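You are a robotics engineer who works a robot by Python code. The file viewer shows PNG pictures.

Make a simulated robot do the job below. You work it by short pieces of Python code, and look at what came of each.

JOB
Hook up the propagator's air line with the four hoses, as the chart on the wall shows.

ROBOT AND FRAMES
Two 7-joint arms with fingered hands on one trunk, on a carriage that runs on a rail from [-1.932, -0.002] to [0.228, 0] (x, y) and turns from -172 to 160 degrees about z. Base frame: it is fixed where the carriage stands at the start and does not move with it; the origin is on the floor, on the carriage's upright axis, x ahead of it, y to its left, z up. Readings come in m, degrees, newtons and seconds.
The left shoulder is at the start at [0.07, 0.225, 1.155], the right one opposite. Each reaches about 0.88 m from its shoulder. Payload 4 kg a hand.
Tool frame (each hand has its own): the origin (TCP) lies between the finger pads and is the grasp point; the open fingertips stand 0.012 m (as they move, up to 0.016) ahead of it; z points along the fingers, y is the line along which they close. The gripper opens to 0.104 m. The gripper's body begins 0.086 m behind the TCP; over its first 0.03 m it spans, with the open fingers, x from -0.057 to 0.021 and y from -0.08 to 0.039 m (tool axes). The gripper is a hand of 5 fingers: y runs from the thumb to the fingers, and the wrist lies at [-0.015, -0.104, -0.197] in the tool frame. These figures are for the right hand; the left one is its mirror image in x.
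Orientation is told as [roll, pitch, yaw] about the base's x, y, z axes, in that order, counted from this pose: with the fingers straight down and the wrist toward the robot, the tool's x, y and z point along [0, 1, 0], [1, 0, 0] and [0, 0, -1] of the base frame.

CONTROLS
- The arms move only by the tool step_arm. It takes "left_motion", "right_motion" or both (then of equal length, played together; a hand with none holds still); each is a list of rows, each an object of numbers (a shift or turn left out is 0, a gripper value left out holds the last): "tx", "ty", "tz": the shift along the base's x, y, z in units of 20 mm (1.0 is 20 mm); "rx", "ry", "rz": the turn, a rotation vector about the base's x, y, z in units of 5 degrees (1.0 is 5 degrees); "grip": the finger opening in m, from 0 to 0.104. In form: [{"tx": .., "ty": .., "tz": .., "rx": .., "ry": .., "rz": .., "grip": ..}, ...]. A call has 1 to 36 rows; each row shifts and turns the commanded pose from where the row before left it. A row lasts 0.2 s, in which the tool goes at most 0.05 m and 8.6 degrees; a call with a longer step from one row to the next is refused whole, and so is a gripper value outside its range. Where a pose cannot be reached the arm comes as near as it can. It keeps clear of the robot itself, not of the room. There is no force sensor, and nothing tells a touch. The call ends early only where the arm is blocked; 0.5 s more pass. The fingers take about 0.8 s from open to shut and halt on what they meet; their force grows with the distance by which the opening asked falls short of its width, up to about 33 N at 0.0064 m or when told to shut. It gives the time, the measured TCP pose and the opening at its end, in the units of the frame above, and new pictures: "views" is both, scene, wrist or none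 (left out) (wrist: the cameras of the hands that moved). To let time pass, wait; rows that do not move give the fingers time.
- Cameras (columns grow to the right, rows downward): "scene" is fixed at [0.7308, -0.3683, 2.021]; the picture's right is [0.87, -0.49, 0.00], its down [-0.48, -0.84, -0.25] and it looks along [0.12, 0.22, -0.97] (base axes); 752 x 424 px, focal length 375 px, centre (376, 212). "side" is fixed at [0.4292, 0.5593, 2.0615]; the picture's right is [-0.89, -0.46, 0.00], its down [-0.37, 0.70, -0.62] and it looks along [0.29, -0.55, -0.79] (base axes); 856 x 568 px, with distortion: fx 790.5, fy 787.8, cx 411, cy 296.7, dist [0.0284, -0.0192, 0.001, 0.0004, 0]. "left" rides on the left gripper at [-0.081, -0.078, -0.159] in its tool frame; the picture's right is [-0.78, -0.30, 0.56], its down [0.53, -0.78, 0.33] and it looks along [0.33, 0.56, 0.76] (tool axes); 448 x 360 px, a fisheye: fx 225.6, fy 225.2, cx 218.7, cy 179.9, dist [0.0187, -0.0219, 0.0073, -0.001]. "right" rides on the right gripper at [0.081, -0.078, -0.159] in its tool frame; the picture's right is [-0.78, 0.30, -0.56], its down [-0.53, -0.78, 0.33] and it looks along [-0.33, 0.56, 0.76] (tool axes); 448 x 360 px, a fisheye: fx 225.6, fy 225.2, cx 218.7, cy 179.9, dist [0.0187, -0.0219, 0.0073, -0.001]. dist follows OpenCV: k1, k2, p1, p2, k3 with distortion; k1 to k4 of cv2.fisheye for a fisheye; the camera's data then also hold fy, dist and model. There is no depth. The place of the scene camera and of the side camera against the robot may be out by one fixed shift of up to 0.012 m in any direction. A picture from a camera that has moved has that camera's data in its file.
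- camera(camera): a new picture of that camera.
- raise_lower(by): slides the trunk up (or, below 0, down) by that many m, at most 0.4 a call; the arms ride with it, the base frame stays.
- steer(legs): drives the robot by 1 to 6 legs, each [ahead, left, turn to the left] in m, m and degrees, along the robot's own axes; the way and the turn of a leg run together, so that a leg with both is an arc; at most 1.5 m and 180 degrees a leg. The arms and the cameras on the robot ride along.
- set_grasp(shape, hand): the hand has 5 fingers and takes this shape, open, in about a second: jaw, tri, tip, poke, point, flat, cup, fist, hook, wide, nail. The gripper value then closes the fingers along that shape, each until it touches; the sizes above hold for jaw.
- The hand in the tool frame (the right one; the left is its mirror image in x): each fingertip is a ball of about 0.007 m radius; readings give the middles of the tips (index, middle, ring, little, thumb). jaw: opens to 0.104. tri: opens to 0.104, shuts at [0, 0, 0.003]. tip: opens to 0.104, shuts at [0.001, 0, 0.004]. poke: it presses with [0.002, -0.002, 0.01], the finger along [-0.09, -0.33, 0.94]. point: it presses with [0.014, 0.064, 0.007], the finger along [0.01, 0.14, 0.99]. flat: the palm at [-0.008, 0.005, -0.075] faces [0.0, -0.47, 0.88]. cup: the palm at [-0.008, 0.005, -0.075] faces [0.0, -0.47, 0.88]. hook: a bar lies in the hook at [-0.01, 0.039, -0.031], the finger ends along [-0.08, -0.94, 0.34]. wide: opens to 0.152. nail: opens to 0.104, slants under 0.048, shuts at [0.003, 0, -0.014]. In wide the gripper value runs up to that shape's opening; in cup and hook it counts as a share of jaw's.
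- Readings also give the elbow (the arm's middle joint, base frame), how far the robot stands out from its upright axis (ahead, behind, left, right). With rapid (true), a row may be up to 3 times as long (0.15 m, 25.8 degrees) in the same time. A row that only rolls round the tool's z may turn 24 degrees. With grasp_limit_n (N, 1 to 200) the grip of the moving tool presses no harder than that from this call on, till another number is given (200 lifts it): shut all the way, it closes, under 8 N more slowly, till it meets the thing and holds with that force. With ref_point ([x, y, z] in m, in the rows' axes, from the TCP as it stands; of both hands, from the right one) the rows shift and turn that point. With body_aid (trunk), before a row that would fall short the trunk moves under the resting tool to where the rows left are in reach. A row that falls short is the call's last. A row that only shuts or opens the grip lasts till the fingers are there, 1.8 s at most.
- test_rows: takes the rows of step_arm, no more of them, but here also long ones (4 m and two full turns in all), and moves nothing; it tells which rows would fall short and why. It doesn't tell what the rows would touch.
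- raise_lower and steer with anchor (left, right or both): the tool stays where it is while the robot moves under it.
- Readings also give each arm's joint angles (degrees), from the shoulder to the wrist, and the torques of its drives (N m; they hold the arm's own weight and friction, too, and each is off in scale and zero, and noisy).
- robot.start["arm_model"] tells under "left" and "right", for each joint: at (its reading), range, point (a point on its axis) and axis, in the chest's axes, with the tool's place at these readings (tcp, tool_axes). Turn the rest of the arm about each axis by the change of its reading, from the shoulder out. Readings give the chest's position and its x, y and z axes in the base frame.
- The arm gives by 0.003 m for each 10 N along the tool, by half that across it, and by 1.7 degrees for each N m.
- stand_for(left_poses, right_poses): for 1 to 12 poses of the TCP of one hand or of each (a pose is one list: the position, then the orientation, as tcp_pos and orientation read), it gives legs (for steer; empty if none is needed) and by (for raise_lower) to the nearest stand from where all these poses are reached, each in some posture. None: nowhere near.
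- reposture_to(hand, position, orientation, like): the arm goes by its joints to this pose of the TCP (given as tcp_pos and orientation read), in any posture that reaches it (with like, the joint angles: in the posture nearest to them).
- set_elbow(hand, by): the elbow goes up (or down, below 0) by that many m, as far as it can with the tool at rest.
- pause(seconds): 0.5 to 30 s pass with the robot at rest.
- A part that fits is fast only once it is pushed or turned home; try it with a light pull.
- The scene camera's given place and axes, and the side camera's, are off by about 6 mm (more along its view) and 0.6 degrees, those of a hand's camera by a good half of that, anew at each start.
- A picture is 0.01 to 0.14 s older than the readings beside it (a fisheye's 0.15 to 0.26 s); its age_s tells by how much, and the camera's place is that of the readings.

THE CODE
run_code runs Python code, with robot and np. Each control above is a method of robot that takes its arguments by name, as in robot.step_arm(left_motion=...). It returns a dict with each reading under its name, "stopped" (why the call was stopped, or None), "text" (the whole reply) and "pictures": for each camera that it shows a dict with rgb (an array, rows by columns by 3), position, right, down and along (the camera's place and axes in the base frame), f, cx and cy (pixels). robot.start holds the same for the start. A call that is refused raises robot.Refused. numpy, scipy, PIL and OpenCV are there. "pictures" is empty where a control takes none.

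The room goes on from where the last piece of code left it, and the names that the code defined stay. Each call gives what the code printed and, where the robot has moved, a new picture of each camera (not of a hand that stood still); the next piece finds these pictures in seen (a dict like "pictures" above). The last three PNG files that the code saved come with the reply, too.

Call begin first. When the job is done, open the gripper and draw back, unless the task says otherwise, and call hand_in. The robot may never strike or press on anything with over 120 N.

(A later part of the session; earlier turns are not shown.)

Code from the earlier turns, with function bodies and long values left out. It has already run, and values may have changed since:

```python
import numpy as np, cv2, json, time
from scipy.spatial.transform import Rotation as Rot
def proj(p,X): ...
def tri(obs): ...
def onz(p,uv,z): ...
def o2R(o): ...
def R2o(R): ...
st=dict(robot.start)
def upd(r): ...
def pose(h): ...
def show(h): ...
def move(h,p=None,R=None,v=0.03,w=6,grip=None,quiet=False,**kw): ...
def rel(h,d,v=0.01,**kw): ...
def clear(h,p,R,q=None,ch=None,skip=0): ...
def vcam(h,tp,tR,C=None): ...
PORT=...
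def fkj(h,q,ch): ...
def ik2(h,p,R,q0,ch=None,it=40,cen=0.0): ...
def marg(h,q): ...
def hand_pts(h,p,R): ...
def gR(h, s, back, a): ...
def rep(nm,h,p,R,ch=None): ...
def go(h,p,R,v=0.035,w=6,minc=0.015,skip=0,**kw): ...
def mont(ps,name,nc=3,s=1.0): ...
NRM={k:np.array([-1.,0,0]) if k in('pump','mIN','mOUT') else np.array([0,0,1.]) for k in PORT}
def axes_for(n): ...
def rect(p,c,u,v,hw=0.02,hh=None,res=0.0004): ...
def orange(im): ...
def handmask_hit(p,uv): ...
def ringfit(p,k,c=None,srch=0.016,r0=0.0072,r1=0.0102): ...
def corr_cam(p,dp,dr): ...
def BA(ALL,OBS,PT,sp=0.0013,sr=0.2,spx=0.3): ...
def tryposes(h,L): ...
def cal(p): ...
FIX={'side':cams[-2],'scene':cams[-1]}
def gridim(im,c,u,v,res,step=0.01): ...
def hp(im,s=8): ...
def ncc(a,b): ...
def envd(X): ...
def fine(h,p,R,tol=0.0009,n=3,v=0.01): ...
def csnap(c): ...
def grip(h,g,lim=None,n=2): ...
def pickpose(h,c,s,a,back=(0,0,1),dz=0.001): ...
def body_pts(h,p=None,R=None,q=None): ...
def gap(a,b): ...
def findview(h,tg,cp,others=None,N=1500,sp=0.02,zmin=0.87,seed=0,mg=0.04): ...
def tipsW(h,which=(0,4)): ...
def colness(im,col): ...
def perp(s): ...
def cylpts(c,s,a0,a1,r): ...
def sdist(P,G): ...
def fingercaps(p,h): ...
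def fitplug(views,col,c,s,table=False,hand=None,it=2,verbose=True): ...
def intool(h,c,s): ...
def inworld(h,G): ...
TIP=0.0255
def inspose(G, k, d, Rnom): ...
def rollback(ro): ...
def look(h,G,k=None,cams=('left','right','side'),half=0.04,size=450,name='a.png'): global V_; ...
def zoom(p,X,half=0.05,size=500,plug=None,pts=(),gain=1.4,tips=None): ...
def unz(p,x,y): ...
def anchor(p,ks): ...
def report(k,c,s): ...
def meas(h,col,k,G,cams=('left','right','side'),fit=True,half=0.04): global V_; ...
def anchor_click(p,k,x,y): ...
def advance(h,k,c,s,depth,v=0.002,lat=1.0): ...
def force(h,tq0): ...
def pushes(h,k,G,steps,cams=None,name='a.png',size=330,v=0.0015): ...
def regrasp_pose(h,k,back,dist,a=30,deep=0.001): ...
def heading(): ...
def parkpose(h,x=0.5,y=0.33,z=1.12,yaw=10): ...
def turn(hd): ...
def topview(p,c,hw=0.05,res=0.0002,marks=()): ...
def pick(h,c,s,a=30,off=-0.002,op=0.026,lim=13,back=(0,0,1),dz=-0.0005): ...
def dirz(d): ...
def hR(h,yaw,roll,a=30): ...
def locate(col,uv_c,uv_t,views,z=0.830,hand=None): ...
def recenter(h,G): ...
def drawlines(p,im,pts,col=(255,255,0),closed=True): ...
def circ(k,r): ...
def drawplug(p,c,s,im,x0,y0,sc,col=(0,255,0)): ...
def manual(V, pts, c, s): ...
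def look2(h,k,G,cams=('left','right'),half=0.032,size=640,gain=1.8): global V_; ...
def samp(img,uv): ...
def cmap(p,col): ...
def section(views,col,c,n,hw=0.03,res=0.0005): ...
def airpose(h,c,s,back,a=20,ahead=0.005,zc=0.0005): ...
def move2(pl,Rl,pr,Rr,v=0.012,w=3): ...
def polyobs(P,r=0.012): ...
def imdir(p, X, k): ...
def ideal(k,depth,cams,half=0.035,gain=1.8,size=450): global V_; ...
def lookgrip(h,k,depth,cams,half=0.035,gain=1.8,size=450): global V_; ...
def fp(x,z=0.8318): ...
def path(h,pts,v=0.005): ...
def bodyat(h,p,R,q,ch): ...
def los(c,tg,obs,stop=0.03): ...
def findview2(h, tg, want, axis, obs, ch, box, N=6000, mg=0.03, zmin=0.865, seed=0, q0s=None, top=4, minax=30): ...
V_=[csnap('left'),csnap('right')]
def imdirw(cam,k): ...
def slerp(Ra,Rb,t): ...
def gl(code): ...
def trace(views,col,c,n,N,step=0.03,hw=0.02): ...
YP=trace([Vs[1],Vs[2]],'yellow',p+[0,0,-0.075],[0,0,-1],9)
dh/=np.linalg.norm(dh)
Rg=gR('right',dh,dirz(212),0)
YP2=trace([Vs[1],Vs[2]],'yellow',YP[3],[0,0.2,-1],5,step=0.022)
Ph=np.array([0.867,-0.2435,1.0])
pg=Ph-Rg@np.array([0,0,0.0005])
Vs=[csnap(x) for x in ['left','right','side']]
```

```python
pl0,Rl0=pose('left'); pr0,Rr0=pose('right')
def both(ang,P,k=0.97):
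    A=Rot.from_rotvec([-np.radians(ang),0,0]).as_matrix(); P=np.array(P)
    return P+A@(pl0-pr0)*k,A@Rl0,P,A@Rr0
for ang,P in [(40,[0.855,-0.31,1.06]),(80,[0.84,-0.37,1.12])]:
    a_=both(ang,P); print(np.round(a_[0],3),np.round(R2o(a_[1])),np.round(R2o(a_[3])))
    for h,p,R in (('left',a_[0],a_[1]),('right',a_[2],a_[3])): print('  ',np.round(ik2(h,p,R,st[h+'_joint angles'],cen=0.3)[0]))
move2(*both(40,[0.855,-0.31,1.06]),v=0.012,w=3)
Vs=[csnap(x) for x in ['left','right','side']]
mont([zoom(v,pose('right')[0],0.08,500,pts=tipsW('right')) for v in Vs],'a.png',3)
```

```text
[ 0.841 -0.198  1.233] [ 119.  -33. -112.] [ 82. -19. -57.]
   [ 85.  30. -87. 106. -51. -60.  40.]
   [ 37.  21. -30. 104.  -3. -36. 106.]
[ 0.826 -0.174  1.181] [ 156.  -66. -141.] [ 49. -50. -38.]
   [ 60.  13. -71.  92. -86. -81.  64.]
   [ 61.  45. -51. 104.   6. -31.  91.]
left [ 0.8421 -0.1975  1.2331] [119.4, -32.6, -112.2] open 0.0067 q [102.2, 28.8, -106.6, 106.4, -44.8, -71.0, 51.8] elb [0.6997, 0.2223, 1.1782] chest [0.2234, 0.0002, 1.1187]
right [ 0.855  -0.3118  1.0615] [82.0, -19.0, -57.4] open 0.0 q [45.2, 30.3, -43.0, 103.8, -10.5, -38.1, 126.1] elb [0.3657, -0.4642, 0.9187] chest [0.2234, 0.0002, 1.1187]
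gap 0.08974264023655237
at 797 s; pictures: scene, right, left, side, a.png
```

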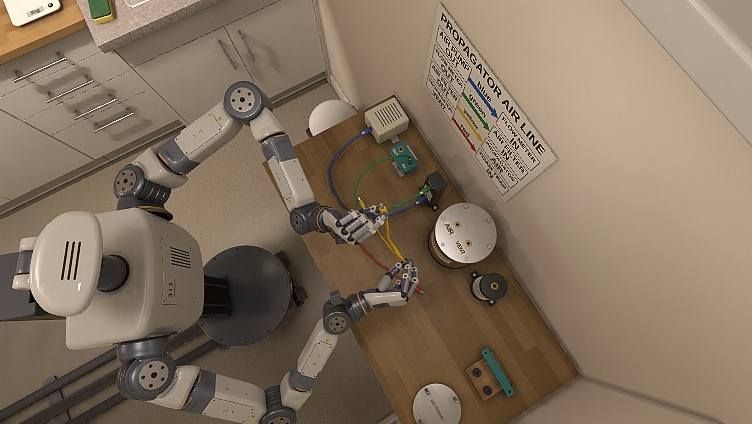

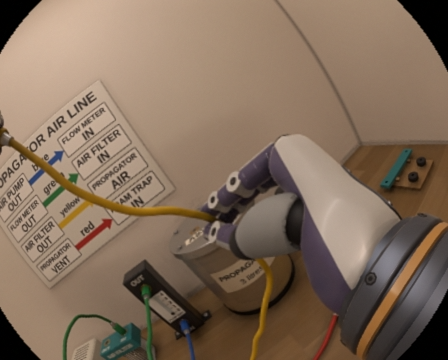

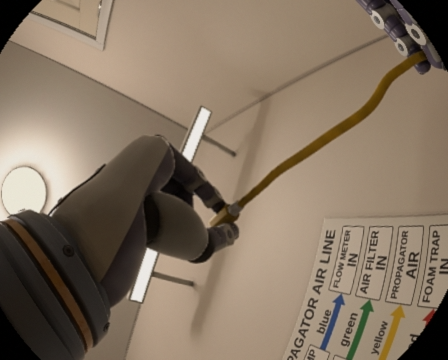

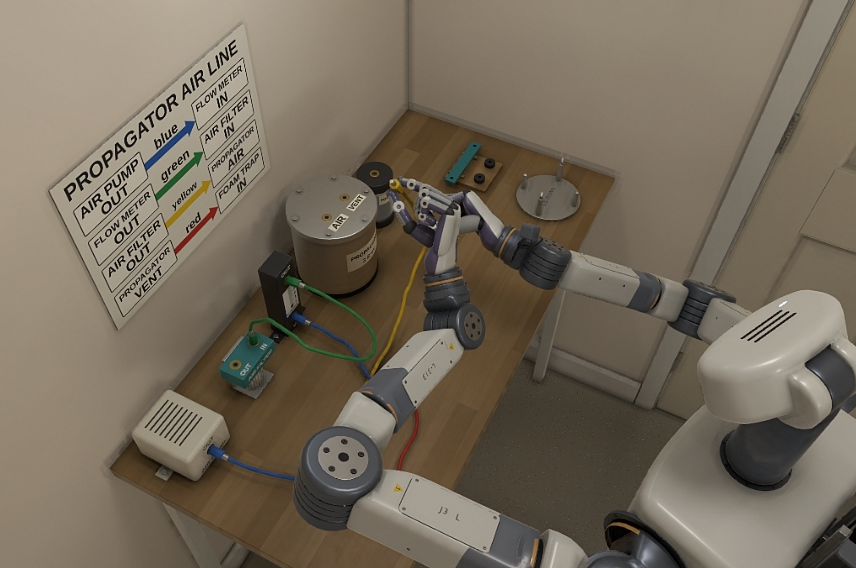

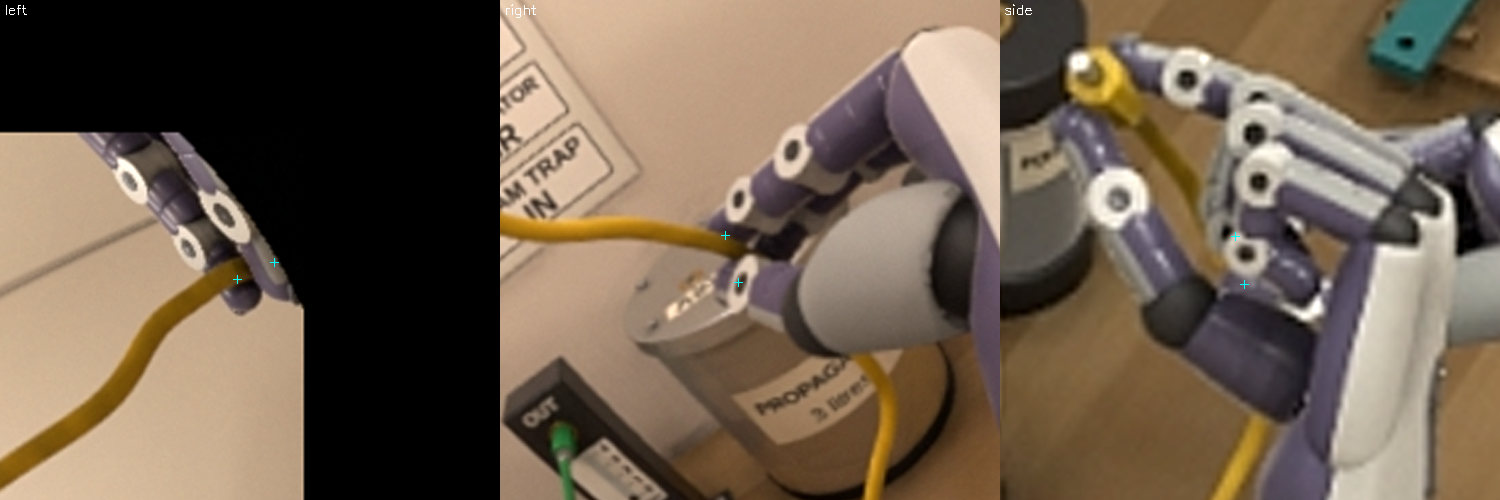

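```python
move2(*both(75,[0.84,-0.37,1.14],k=0.95),v=0.008,w=3)
Vs=[csnap(x) for x in ['scene','right','side']]
mont([zoom(v,[0.84,-0.13,0.84],0.15,500) for v in Vs],'a.png',3)
```

```text
left [ 0.8225 -0.1835  1.2173] [146.7, -62.6, -133.4] open 0.0071 q [89.0, 16.4, -100.1, 95.4, -58.7, -99.5, 66.3] elb [0.7042, 0.1475, 1.1111] chest [0.2226, 0.0013, 1.1193]
right [ 0.8419 -0.3691  1.1401] [54.4, -46.8, -41.4] open 0.0 q [68.3, 47.2, -58.1, 103.6, 5.1, -32.2, 100.9] elb [0.3473, -0.5391, 1.0369] chest [0.2226, 0.0013, 1.1193]
gap 0.08762567861649401
at 800 s; pictures: scene, right, left, side, a.png
```

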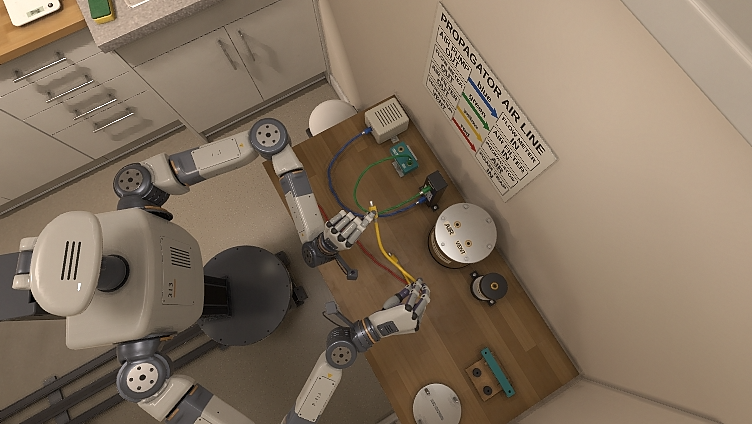

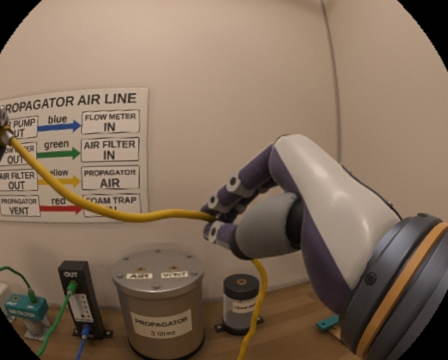

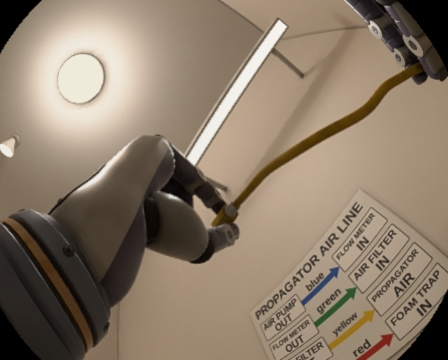

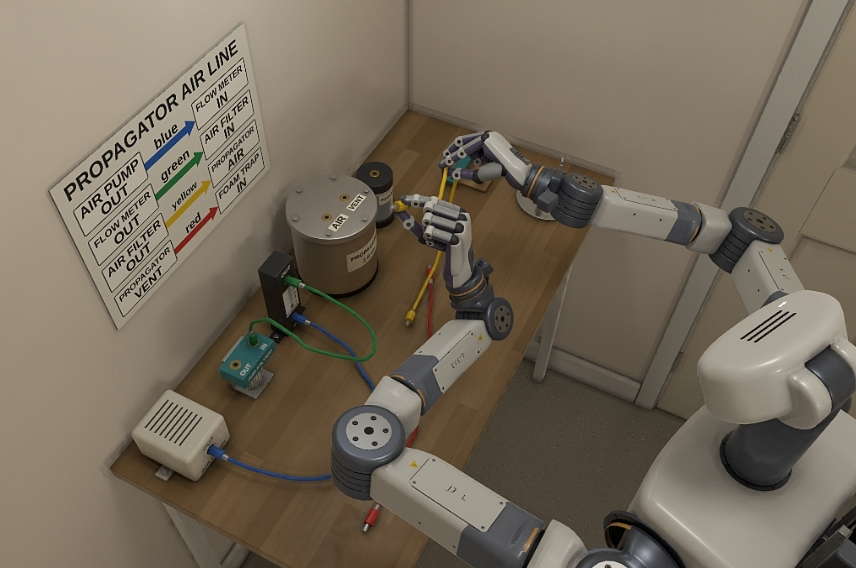

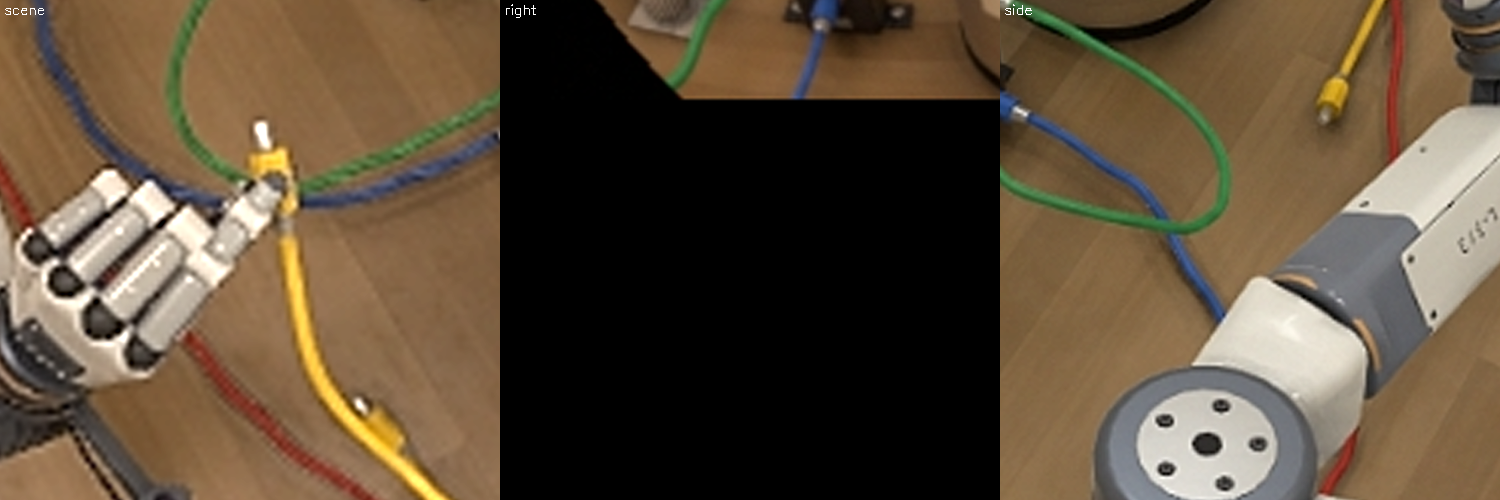

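```python
Rl=pose('left')[1]; Rr=o2R([10,-50,-20])
pl=np.array([0.82,-0.225,1.11]); pr=np.array([0.85,-0.375,1.23])
ql,_=ik2('left',pl,Rl,st['left_joint angles']); qr,_=ik2('right',pr,Rr,st['right_joint angles'])
print(np.round(ql),np.round(qr),gap(body_pts('left',pl,Rl,ql),body_pts('right',pr,Rr,qr)),clear('left',pl,Rl,ql))
move2(pl,Rl,pr,Rr,v=0.008,w=3)
grip('left',0.06,lim=14)
rel('left',[-0.07,0.03,0.0],v=0.01); show('left')
upd(robot.pause(seconds=1.5))
Vs=[csnap(x) for x in ['left','right','side','scene']]
mont([zoom(v,[0.86,-0.31,1.08],0.17,450) for v in Vs],'a.png',4)
```

```text
[  79.    7. -105.   81.  -65. -105.   73.] [100.  42. -77.  98.  28. -54.  72.] 0.11659915188696479 (0.055, 'table', 13)
left [ 0.8191 -0.2249  1.107 ] [146.9, -63.0, -133.6] open 0.0055 q [71.4, 8.2, -95.5, 80.6, -74.0, -97.8, 70.5] elb [0.6765, 0.1047, 1.0082] chest [0.2235, 0.0004, 1.1186]
right [ 0.847  -0.3754  1.2299] [10.5, -50.0, -20.4] open 0.0 q [96.8, 41.7, -72.4, 99.1, 27.5, -56.0, 69.3] elb [0.39, -0.5264, 1.1564] chest [0.2235, 0.0004, 1.1186]
gap 0.11876685790631744
left opening 0.0602 tips [0.0002, 0.0374, 0.0043] [0.009, -0.0039, -0.0471] [0.0004, -0.0388, 0.0029]
left [ 0.75   -0.1958  1.1072] [146.7, -62.9, -133.4] open 0.0602 q [64.3, 12.0, -91.5, 96.6, -83.0, -97.7, 57.4] elb [0.6686, 0.1308, 0.9693] chest [0.2235, 0.0005, 1.1191]
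at 812 s; pictures: scene, right, left, side, a.png
```

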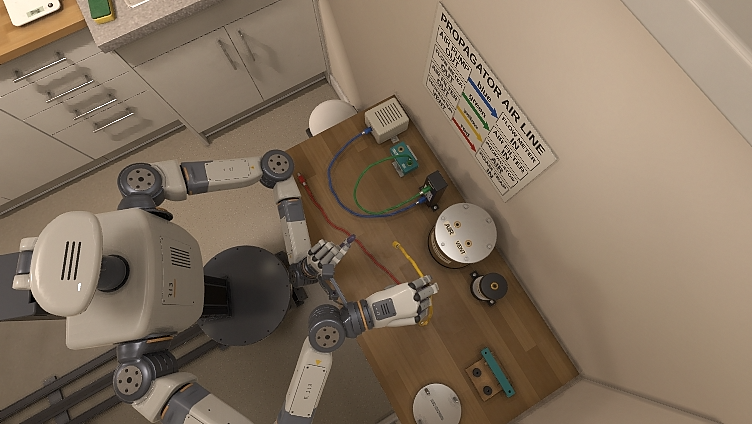

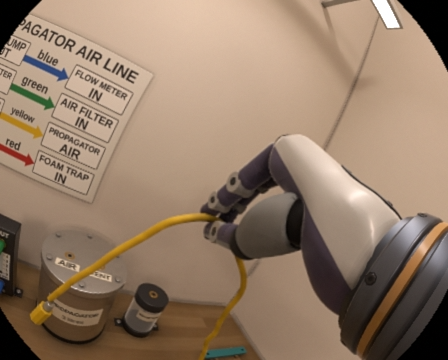

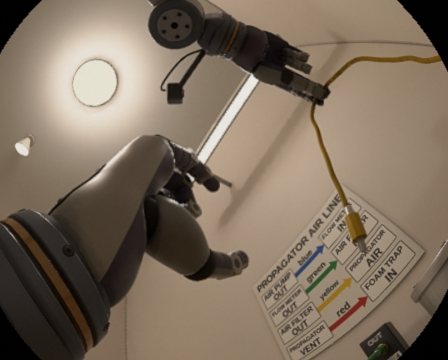

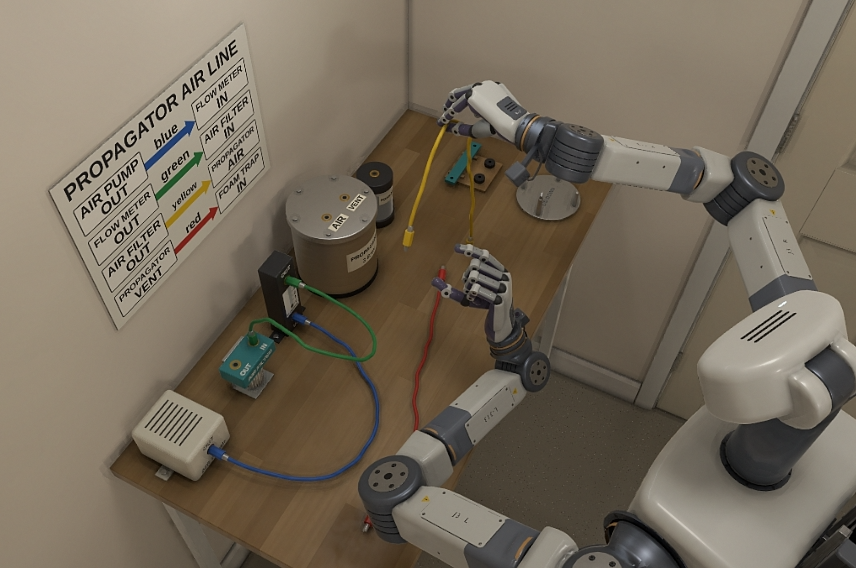

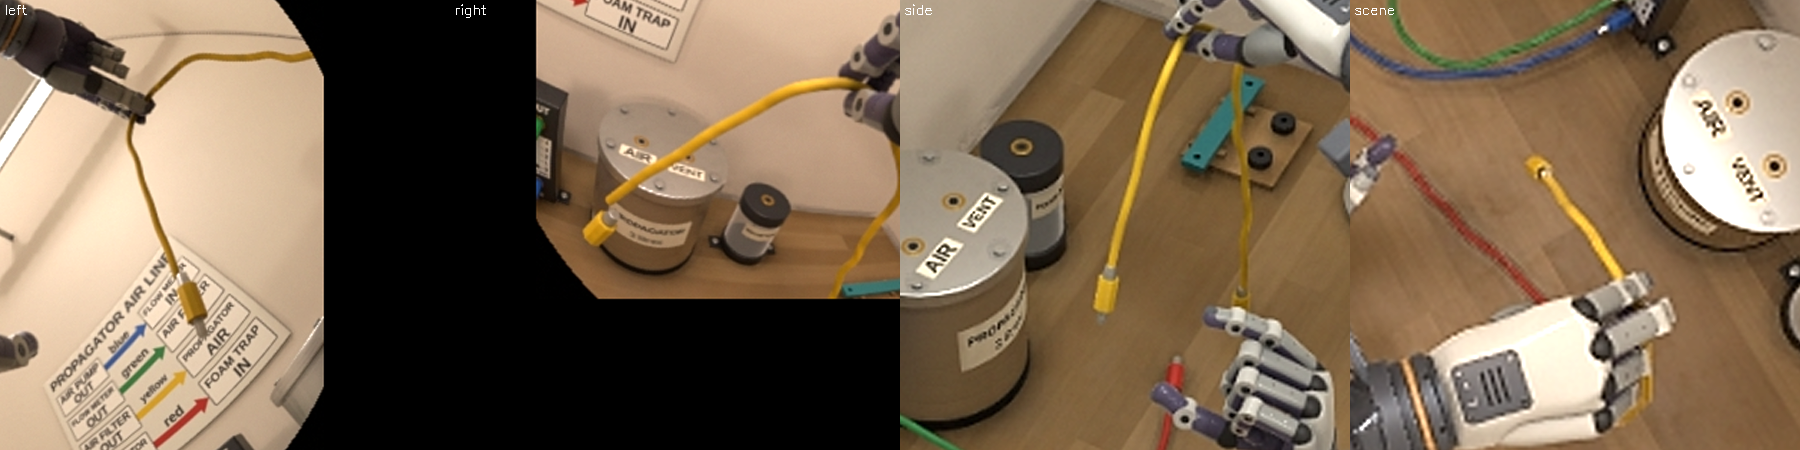

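```python
cP,_=tri([(Vs[0],(355,226)),(Vs[2],(408,238)),(Vs[1],(40,314))]); print(cP,_)
sP=np.array([0,0.3,-0.95])
cP,sP=fitplug(Vs[:3],'yellow',cP,sP,it=3); print('tilt',np.degrees(np.arccos(-sP[2])),'rel TCP',cP-pose('right')[0])
mont([zoom(v,cP,0.04,450,(cP,sP)) for v in Vs],'a.png',4)
```

```text
[ 0.8521 -0.2548  1.063 ] [array([0.3, 1.8]), array([ 1.1, -0.6]), array([-0.3, -1. ])]
plug yellow [ 0.8511 -0.2559  1.0635] [ 0.1048  0.3341 -0.9367] tip [ 0.8538 -0.2474  1.0396]
tilt 20.49553686114542 rel TCP [ 0.004   0.1191 -0.1663]
at 812 s; pictures: a.png
```

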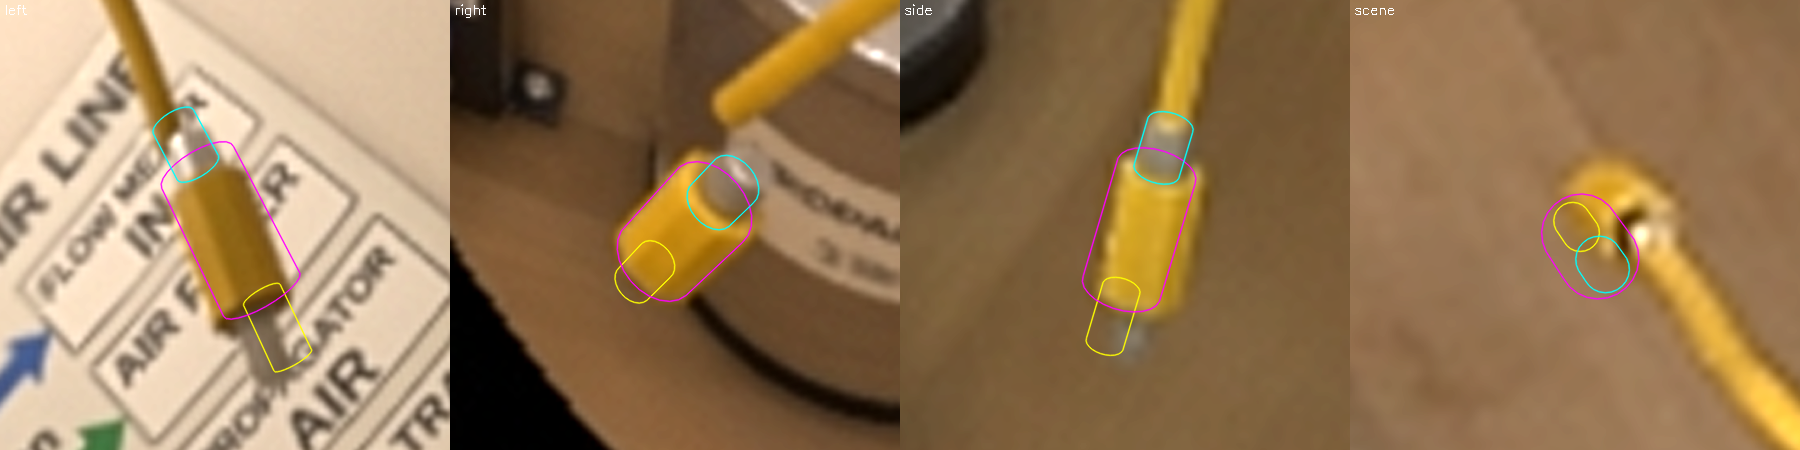

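```python
def vec(az,el): return np.array([np.cos(np.radians(az))*np.cos(np.radians(el)),np.sin(np.radians(az))*np.cos(np.radians(el)),np.sin(np.radians(el))])
Rh=gR('right',vec(70,-55),vec(162,5),0); print(R2o(Rh))
rep('hold','right',[1.02,-0.34,1.24],Rh)
go('left',[0.72,-0.10,1.14],pose('left')[1],v=0.02)
go('right',[0.86,-0.36,1.27],Rh,v=0.006,w=3)
upd(robot.pause(seconds=3))
ims=[]
for i in range(6):
    v_=csnap('side'); ims.append(zoom(v_,[0.88,-0.30,1.07],0.07,300)); upd(robot.step_arm(left_motion=[{}]))
mont(ims,'a.png',6)
```

```text
[-89.1334 -34.9906  68.4891]
hold right [-89. -35.  68.] (0.129, 'wall', 2) {1: (30, [93, 17, -82, 53, 115, 11, -89]), -1: (30, [84, 14, -59, 53, -26, -3, 32])}
left [ 0.7193 -0.1003  1.1411] [146.7, -62.9, -133.3] open 0.0602 q [63.7, 26.5, -90.1, 119.4, -84.5, -97.3, 48.9] elb [0.6759, 0.2187, 0.9798] chest [0.2235, 0.0005, 1.1191]
   err mm [-0.7 -0.3  1.1] deg [0.03 0.03 0.11]
right [ 0.8609 -0.3608  1.2703] [-89.4, -35.1, 68.7] open 0.0 q [95.9, 45.1, -81.0, 98.0, -15.4, -23.5, 44.5] elb [0.3733, -0.5344, 1.153] chest [0.2229, -0.0002, 1.1244]
   err mm [ 0.9 -0.8  0.3] deg [ 0.02 -0.24  0.06]
at 833 s; pictures: scene, right, left, side, a.png
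```

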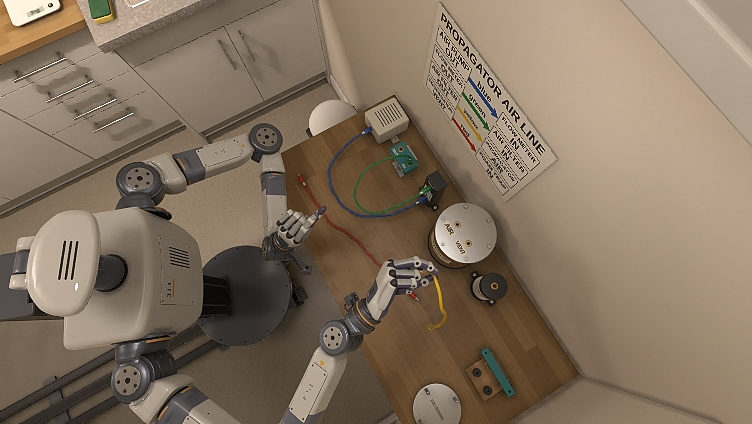

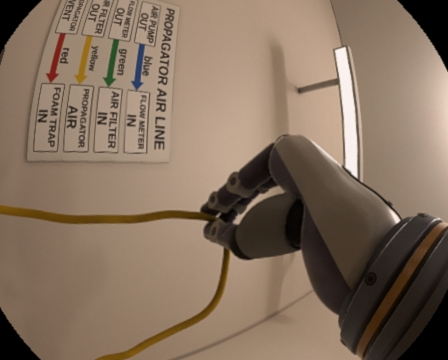

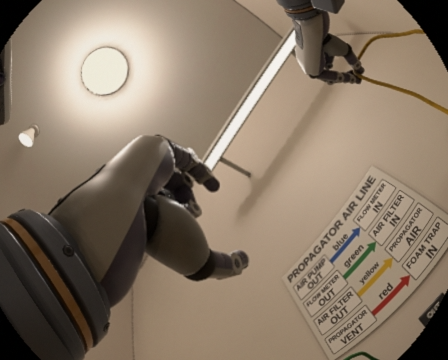

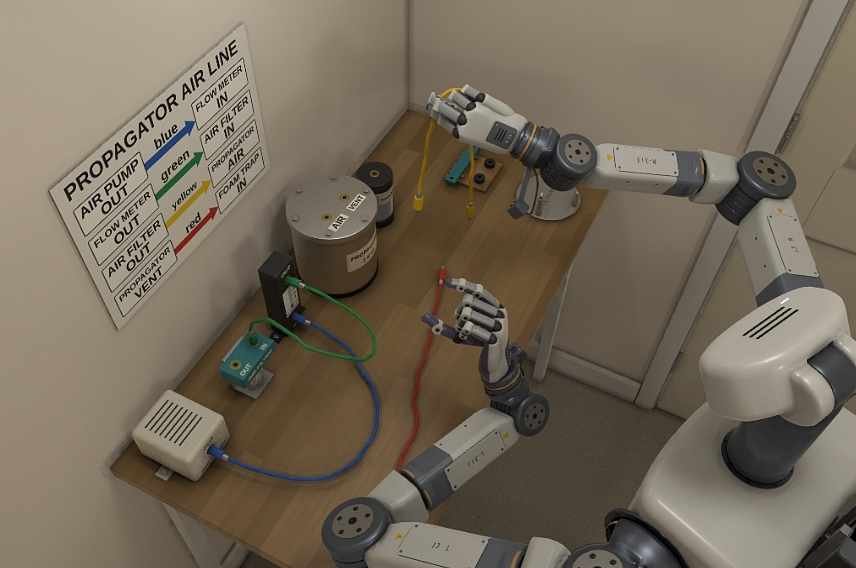

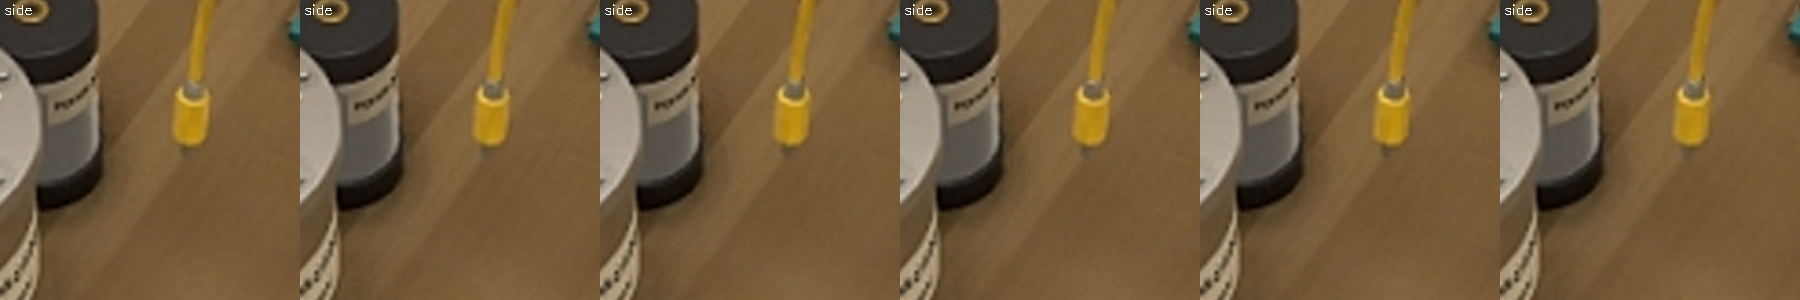

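```python
RL=gR('left',[0,0,-1],dirz(158),30)
go('left',[0.74,0.05,1.20],pose('left')[1],v=0.025)
rep('l','left',[0.84,-0.02,1.15],RL)
r=upd(robot.reposture_to(hand='left',position=[0.84,-0.02,1.15],orientation=list(R2o(RL)),like=[80,65,-55,110,90,-40,-80])); show('left')
grip('left',0.04)
go('left',[0.84,-0.24,1.075],RL,v=0.025)
Vs=[csnap(x) for x in ['left','side']]
mont([zoom(v,[0.88,-0.31,1.07],0.07,500) for v in Vs],'a.png',2); print(gap(body_pts('left'),body_pts('right')))
```

```text
left [0.7407 0.051  1.2017] [146.8, -62.9, -133.5] open 0.0602 q [66.7, 57.7, -85.8, 139.1, -77.1, -92.7, 59.9] elb [0.6348, 0.3853, 1.0498] chest [0.2244, -0.0004, 1.1259]
   err mm [0.7 1.  1.7] deg [ 0.03  0.03 -0.09]
l left [  60.    0. -112.] (0.276, 'meter', 2) {1: (29, [107, 66, -86, 115, -86, 39, 121]), -1: (29, [91, 64, -66, 115, 89, -46, -58])}
left [ 0.8399 -0.0203  1.15  ] [59.9, -0.2, -112.0] open 0.0602 q [99.0, 65.9, -75.9, 115.1, 91.3, -42.8, -58.3] elb [0.6085, 0.4204, 1.156] chest [0.2233, 0.0004, 1.1277]
left opening 0.0365 tips [-0.0001, 0.0269, 0.0043] [0.009, -0.0039, -0.0471] [0.0, -0.0287, 0.0034]
left [ 0.8386 -0.2398  1.0741] [60.3, 0.1, -112.2] open 0.0369 q [92.4, 31.0, -81.6, 100.0, 55.9, -41.3, -29.7] elb [0.7025, 0.233, 1.1317] chest [0.2235, 0.0008, 1.1195]
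   err mm [-1.4  0.2 -0.9] deg [-0.02 -0.32 -0.2 ]
0.07580096406698618
at 845 s; pictures: scene, left, side, a.png
```

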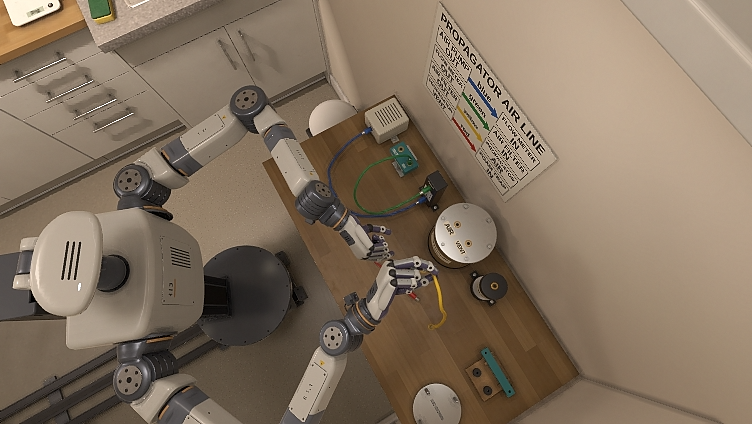

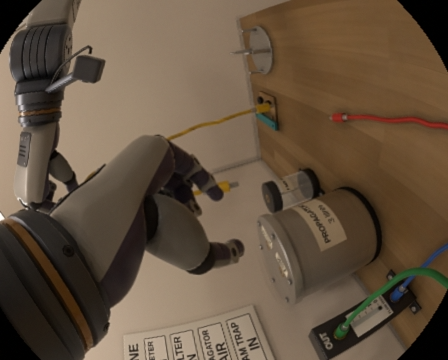

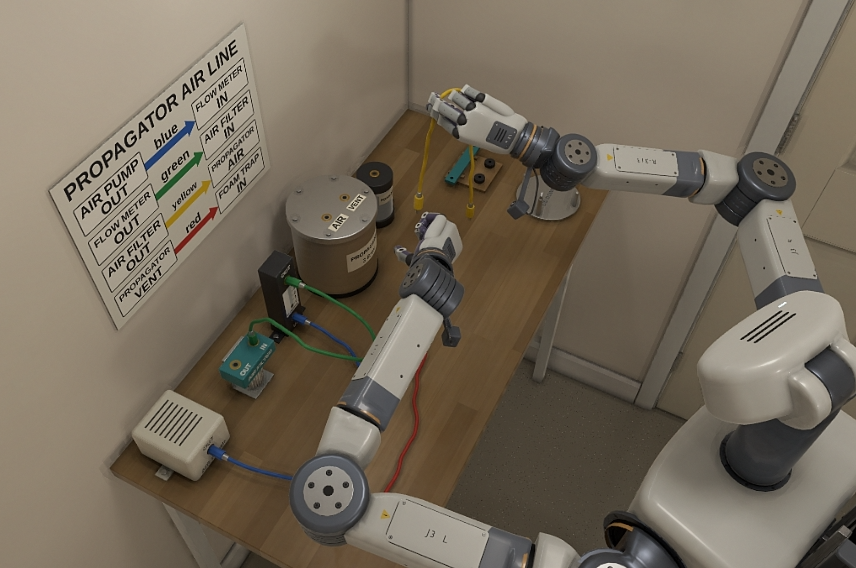

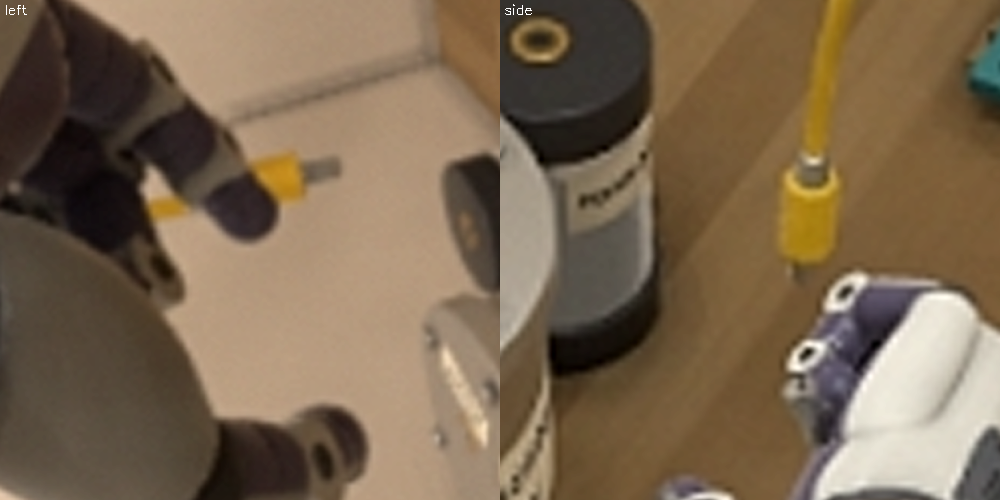

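```python
go('left',[0.83,-0.25,1.085],gR('left',[0,0,-1],dirz(140),10),v=0.02)
Vs=[csnap(x) for x in ['left','side']]
cP,_=tri([(Vs[1],(418.5,202)),(csnap('left'),tuple(proj(Vs[0],onz(Vs[1],(418.5,202),1.075))))]); print(cP)
mont([zoom(v,cP,0.07,500) for v in Vs],'a.png',2); print(gap(body_pts('left'),body_pts('right')))
```

```text
left [ 0.8312 -0.2502  1.0862] [79.6, 0.1, -130.0] open 0.0369 q [92.2, 37.0, -89.9, 100.7, 58.7, -11.3, -50.1] elb [0.6942, 0.2679, 1.1296] chest [0.2227, -0.0004, 1.1197]
   err mm [ 1.2 -0.2  1.2] deg [0.33 0.24 0.  ]
[ 0.8717 -0.3267  1.075 ]
0.07646178796805973
at 846 s; pictures: scene, left, side, a.png
```

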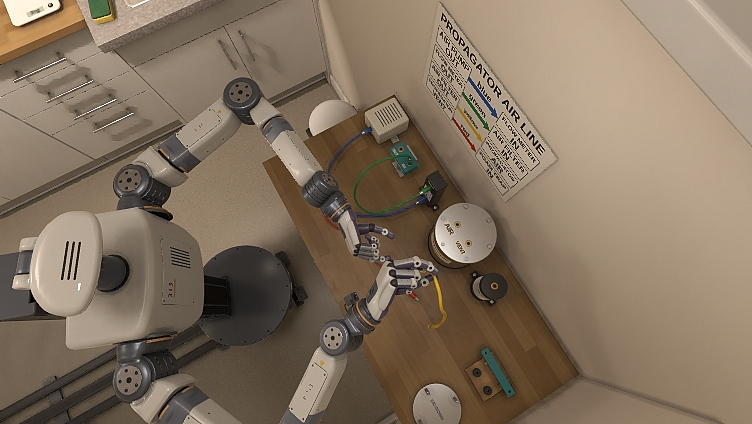

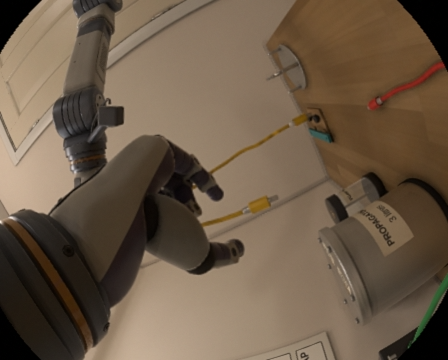

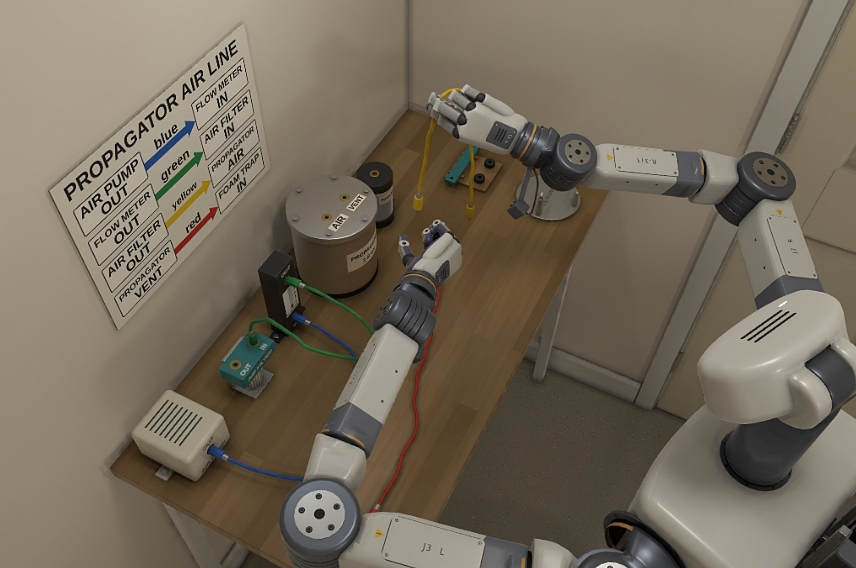

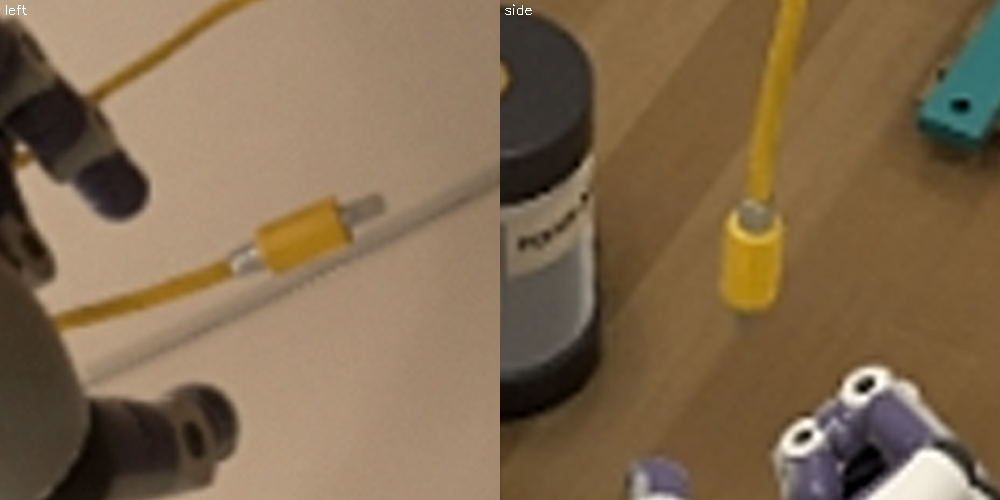

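```python
cP,sP=manual(Vs,[(0,383,203,TIP),(0,232,266,-0.023),(0,345,219,0.013),(0,263,252,-0.013),(1,243,322,TIP),(1,259,203,-0.023)],cP,np.array([0,0,-1.]))
cP,sP=fitplug(Vs,'yellow',cP,sP,it=2); offP=cP-pose('right')[0]; print('tilt',np.degrees(np.arccos(-sP[2])),'az',np.degrees(np.arctan2(sP[1],sP[0])),'rel TCP',offP)
cL,_=tri([(Vs[0],(301,119)),(Vs[1],(471,212))]); print('plug L',cL,_,cL-pose('right')[0])
mont([zoom(v,cP,0.04,450,(cP,sP)) for v in Vs],'a.png',2)
```

```text
manual [ 0.879  -0.3383  1.0609] [ 0.0835  0.015  -0.9964] tip [ 0.8811 -0.3379  1.0355] res 0.29
plug yellow [ 0.8792 -0.3391  1.0608] [ 0.0873 -0.0484 -0.995 ] tip [ 0.8814 -0.3403  1.0355]
tilt 5.727480878206975 az -29.01620603105844 rel TCP [ 0.0198  0.0223 -0.2088]
plug L [ 0.8356 -0.4805  0.9295] [array([-0.2, -0.8]), array([-0.7, -0.3])] [-0.0238 -0.1191 -0.3401]
at 846 s; pictures: a.png
```

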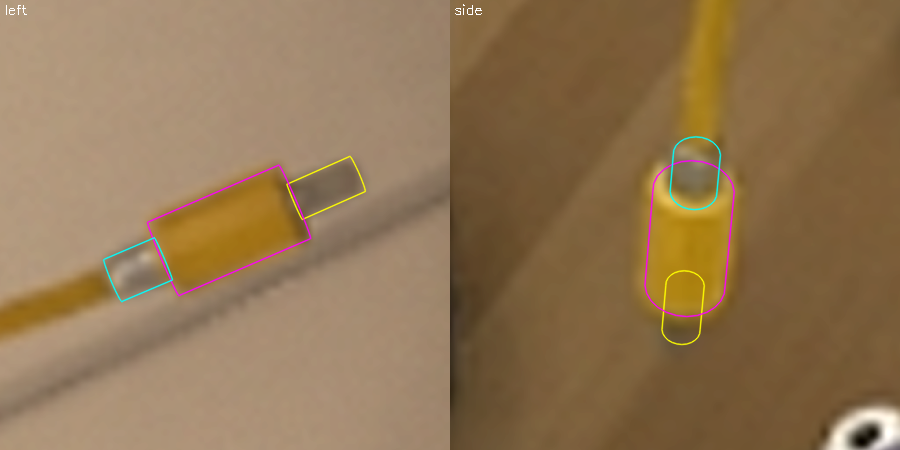

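```python
pH=PORT['AIR']+[0,0,0.0]-sP*TIP-offP; print(pH)
Rh=pose('right')[1]; qH,e=ik2('right',pH,Rh,st['right_joint angles']); print(np.round(qH),e)
BR=body_pts('right',pH,Rh,qH); sidec=FIX['side']['position']; scenec=FIX['scene']['position']
def losgap(cam,tg,obs):
    X=tg+(cam-tg)/np.linalg.norm(cam-tg)*np.linspace(0.005,0.9,180)[:,None]
    return round(gap((X,np.zeros(len(X))),obs),3)
for az in [150,160,170,180,190]:
    for a in [30,22]:
        p,R=regrasp_pose('left','AIR',dirz(az),0.029,a=a,deep=0); q,e=ik2('left',p,R,st['left_joint angles'],cen=0.3); B=body_pts('left',p,R,q)
        print(az,a,np.round(q),round(e,4),'gap',round(gap(B,BR),3),'side los',losgap(sidec,PORT['AIR'],B),losgap(sidec,PORT['AIR'],BR),'scene los',losgap(scenec,PORT['AIR'],B),losgap(scenec,PORT['AIR'],BR))
```

```text
[ 1.0171 -0.3018  1.234 ]
[ 87.  14. -68.  58. -37. -11.  49.] 2.903903069540614e-05
150 30 [  96.    5. -109.   25.  -18.   37.   49.] 0.0 gap 0.067 side los -0.032 0.111 scene los -0.001 -0.005
150 22 [  97.   10. -114.   37.   -1.   26.   32.] 0.0 gap 0.064 side los -0.022 0.111 scene los 0.004 -0.005
160 30 [ 86.   8. -71.  39.  94. -34. -93.] 0.0 gap 0.049 side los -0.03 0.111 scene los -0.002 -0.005
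160 22 [ 84.  12. -74.  47.  89. -25. -91.] 0.0 gap 0.046 side los -0.012 0.111 scene los 0.006 -0.005
170 30 [ 88.   9. -78.  44.  73. -30. -63.] 0.0 gap 0.024 side los -0.015 0.111 scene los 0.001 -0.005
170 22 [ 83.  11. -75.  51.  55. -26. -55.] 0.0 gap 0.02 side los -0.003 0.111 scene los 0.007 -0.005
180 30 [ 84.   5. -69.  45.  46. -37. -43.] 0.0 gap -0.007 side los -0.005 0.111 scene los 0.005 -0.005
180 22 [ 80.   6. -67.  51.  30. -35. -37.] 0.0 gap -0.013 side los -0.003 0.111 scene los 0.009 -0.005
190 30 [ 83.  -0. -66.  42.  29. -44. -30.] 0.0 gap -0.038 side los -0.007 0.111 scene los 0.004 -0.005
190 22 [ 79.   1. -64.  47.  15. -43. -26.] 0.0 gap -0.047 side los -0.003 0.111 scene los 0.01 -0.005
at 846 s; pictures: none, as the robot has not moved
```

```python
def sightobs(cam,tg,r=0.02): 
    X=tg+(cam-tg)/np.linalg.norm(cam-tg)*np.linspace(0.0,0.8,60)[:,None]; return X,np.full(len(X),r)
best=[]
g_=np.random.default_rng(0)
for i in range(1500):
    az=g_.uniform(150,200); a_=g_.uniform(10,45); ro=g_.uniform(-25,25)
    R=gR('left',[0,0,-1],dirz(az),a_); R=Rot.from_rotvec(R[:,2]*np.radians(ro)).as_matrix()@R
    p=PORT['AIR']+np.array([g_.uniform(-0.12,-0.03),g_.uniform(-0.03,0.08),g_.uniform(0.0,0.07)])
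    vc=vcam('left',p,R); cam=vc['position']; d=cam-PORT['AIR']; el=np.degrees(np.arcsin(d[2]/np.linalg.norm(d)))
    if el<9: continue
    uvs=[proj(vc,PORT['AIR']+[0,0,z]) for z in (0,0.02,0.04)]
    if any(not(30<u[0]<400 and 30<u[1]<330) or any(handmask_hit({'cam':'left'},u+dd) for dd in([0,0],[12,0],[-12,0],[0,12],[0,-12])) for u in uvs): continue
    if clear('left',p,R)[0]<0.02: continue
    q,e=ik2('left',p,R,st['left_joint angles'],cen=0.3)
    if e>1e-3 or marg('left',q)<15: continue
    B=body_pts('left',p,R,q); sl=min(losgap(sidec,PORT['AIR']+[0,0,z],B) for z in(0,0.035)); gp=gap(B,BR)
    if sl<0.012 or gp<0.03: continue
    caz=np.degrees(np.arctan2(d[1],d[0]))%360
    best.append((np.linalg.norm(d)-0.001*min(caz-126,40),p,R,caz,el,sl,gp,q))
best.sort(key=lambda t:t[0]); print(len(best))
for b in best[:5]: print(round(b[0],3),np.round(b[1],3),np.round(R2o(b[2])),[round(x,3) for x in b[3:7]],np.round(b[7]))
```

```text
2
0.294 [ 0.981 -0.207  1.043] [  69.   22. -122.] [np.float64(124.66), np.float64(11.111), 0.023, 0.033] [ 91.  29. -85.  72.  89. -35. -97.]
0.297 [ 0.966 -0.203  1.063] [  67.    5. -110.] [np.float64(134.786), np.float64(10.99), 0.027, 0.034] [ 90.  32. -83.  81.  67. -30. -56.]
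at 846 s; pictures: none, as the robot has not moved
```

```python
def searchview(h,k,box,azr,BR,sights,N=4000,seed=0,ar=(5,55),rr=40,elmin=10,mg=0.03):
    best=[]; g_=np.random.default_rng(seed)
    for i in range(N):
        az=g_.uniform(*azr); a_=g_.uniform(*ar); ro=g_.uniform(-rr,rr)
        R=gR(h,[0,0,-1],dirz(az),a_); R=Rot.from_rotvec(R[:,2]*np.radians(ro)).as_matrix()@R
        p=PORT[k]+g_.uniform(box[0],box[1])
        vc=vcam(h,p,R); cam=vc['position']; d=cam-PORT[k]; el=np.degrees(np.arcsin(d[2]/np.linalg.norm(d)))
        if el<elmin or el>40: continue
        uvs=[proj(vc,PORT[k]+[0,0,z]) for z in (0,0.02,0.04)]
        if any(not(30<u[0]<410 and 30<u[1]<330) or any(handmask_hit({'cam':h},u+dd) for dd in([0,0],[14,0],[-14,0],[0,14],[0,-14])) for u in uvs): continue
        if clear(h,p,R)[0]<0.02: continue
        Hp=hand_pts(h,p,R)
        if gap(Hp,BR)<mg or any(losgap(s_,PORT[k]+[0,0,0.02],Hp)<0.015 for s_ in sights): continue
        q,e=ik2(h,p,R,st[h+'_joint angles'],cen=0.3)
        if e>1e-3 or marg(h,q)<15 or q[3]<25: continue
        B=body_pts(h,p,R,q); sl=min([losgap(s_,PORT[k]+[0,0,z],B) for z in(0,0.035) for s_ in sights]+[1]); gp=gap(B,BR)
        if sl<0.012 or gp<mg: continue
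        best.append((np.linalg.norm(d),p,R,np.degrees(np.arctan2(d[1],d[0]))%360,el,sl,gp,q))
    best.sort(key=lambda t:t[0]); print(len(best))
    for b in best[:6]: print(round(b[0],3),np.round(b[1],3),np.round(R2o(b[2])),[round(float(x),3) for x in b[3:7]],np.round(b[7]))
    return best
best=searchview('left','AIR',[[-0.1,0.03,-0.02],[0.03,0.16,0.08]],(140,210),BR,[sidec],N=6000)
```

```text
114
0.207 [ 1.068 -0.124  1.045] [ 49. -27. -51.] [143.291, 13.436, 0.024, 0.06] [ 65.  12. -39.  69.  -6. -54.   2.]
0.242 [ 1.001 -0.124  1.018] [ 37. -22. -37.] [157.049, 14.084, 0.027, 0.035] [ 62.  10. -40.  79.  -7. -76.  11.]
0.243 [ 1.015 -0.124  1.037] [ 38. -25. -40.] [153.491, 17.581, 0.016, 0.034] [ 64.  12. -39.  78.  -3. -71.   9.]
0.244 [ 1.068 -0.135  1.058] [ 58. -17. -74.] [132.989, 12.191, 0.022, 0.11] [ 72.  22. -52.  69.  23. -43. -19.]
0.248 [ 1.064 -0.192  1.044] [ 32. -22. -84.] [126.612, 23.776, 0.019, 0.115] [ 87.  17. -68.  39.  97. -39. -59.]
0.248 [ 1.054 -0.135  1.047] [ 51. -22. -69.] [136.904, 11.908, 0.024, 0.101] [ 68.  22. -48.  73.  20. -46. -12.]
at 846 s; pictures: none, as the robot has not moved
```

```python
pV,RV=best[0][1]+[0,0,0.006],best[0][2]
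go('left',[0.92,-0.10,1.12],RV,v=0.025); go('left',pV,RV,v=0.02)
go('right',pH+[0,0,0.036],Rh,v=0.006); go('right',pH+[0,0,0.012],Rh,v=0.003)
upd(robot.pause(seconds=3))
def hang(k,col,cams=('left','side'),c=None,s=None,half=0.035,gain=1.6):
    global V_
    V_=[anchor(csnap(x),[k]) for x in cams]
    if c is None: c=pose('right')[0]+offP; s=sP
    c,s=fitplug(V_,col,c,s,it=3,verbose=False); report(k,c,s); m=PORT[k]+NRM[k]*0.02; ims=[]
    for p in V_:
        im=zoom(p,m,half,600,(c,s),[PORT[k]],gain=gain); drawlines(p,im,[PORT[k],PORT[k]+NRM[k]*0.06],(0,255,0),False); ims.append(im)
    mont(ims+[zoom(p,m,half,600,gain=gain) for p in V_],'a.png',len(cams)); return c,s
c,s=hang('AIR','yellow')
```

```text
left [ 0.9202 -0.1007  1.1182] [48.7, -27.5, -50.8] open 0.0369 q [66.2, 21.2, -44.8, 104.4, 0.9, -85.4, 6.6] elb [0.6835, 0.1855, 1.0026] chest [0.2228, -0.0004, 1.1197]
   err mm [ 0.2 -0.7 -1.8] deg [-0.18  0.04  0.15]
left [ 1.0686 -0.1239  1.0525] [48.9, -27.5, -50.9] open 0.0369 q [68.8, 15.6, -46.7, 68.7, -1.9, -55.5, 8.1] elb [0.69, 0.15, 1.0113] chest [0.2232, 0.0001, 1.1188]
   err mm [ 0.4 -0.1  1.4] deg [-0.07 -0.1   0.14]
right [ 1.017  -0.3031  1.2705] [-89.2, -34.7, 68.6] open 0.0 q [91.7, 14.2, -71.1, 56.2, -26.1, -9.9, 42.7] elb [0.5038, -0.4094, 1.1336] chest [0.2234, -0.0, 1.1187]
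   err mm [-0.1 -1.3  0.5] deg [-0.09  0.04 -0.  ]
right [ 1.0165 -0.3031  1.2459] [-89.2, -34.7, 68.6] open 0.0 q [87.8, 14.3, -68.1, 57.7, -31.2, -10.1, 43.8] elb [0.5018, -0.4112, 1.1122] chest [0.2238, 0.0002, 1.1192]
   err mm [-0.6 -1.3 -0.1] deg [-0.09  0.04 -0.  ]
tip rel port mm [ 6.2 -6.6 13.1] depth -13.1 angle 18.8 s [ 0.286  -0.1485 -0.9466]
at 866 s; pictures: scene, right, left, side, a.png
```

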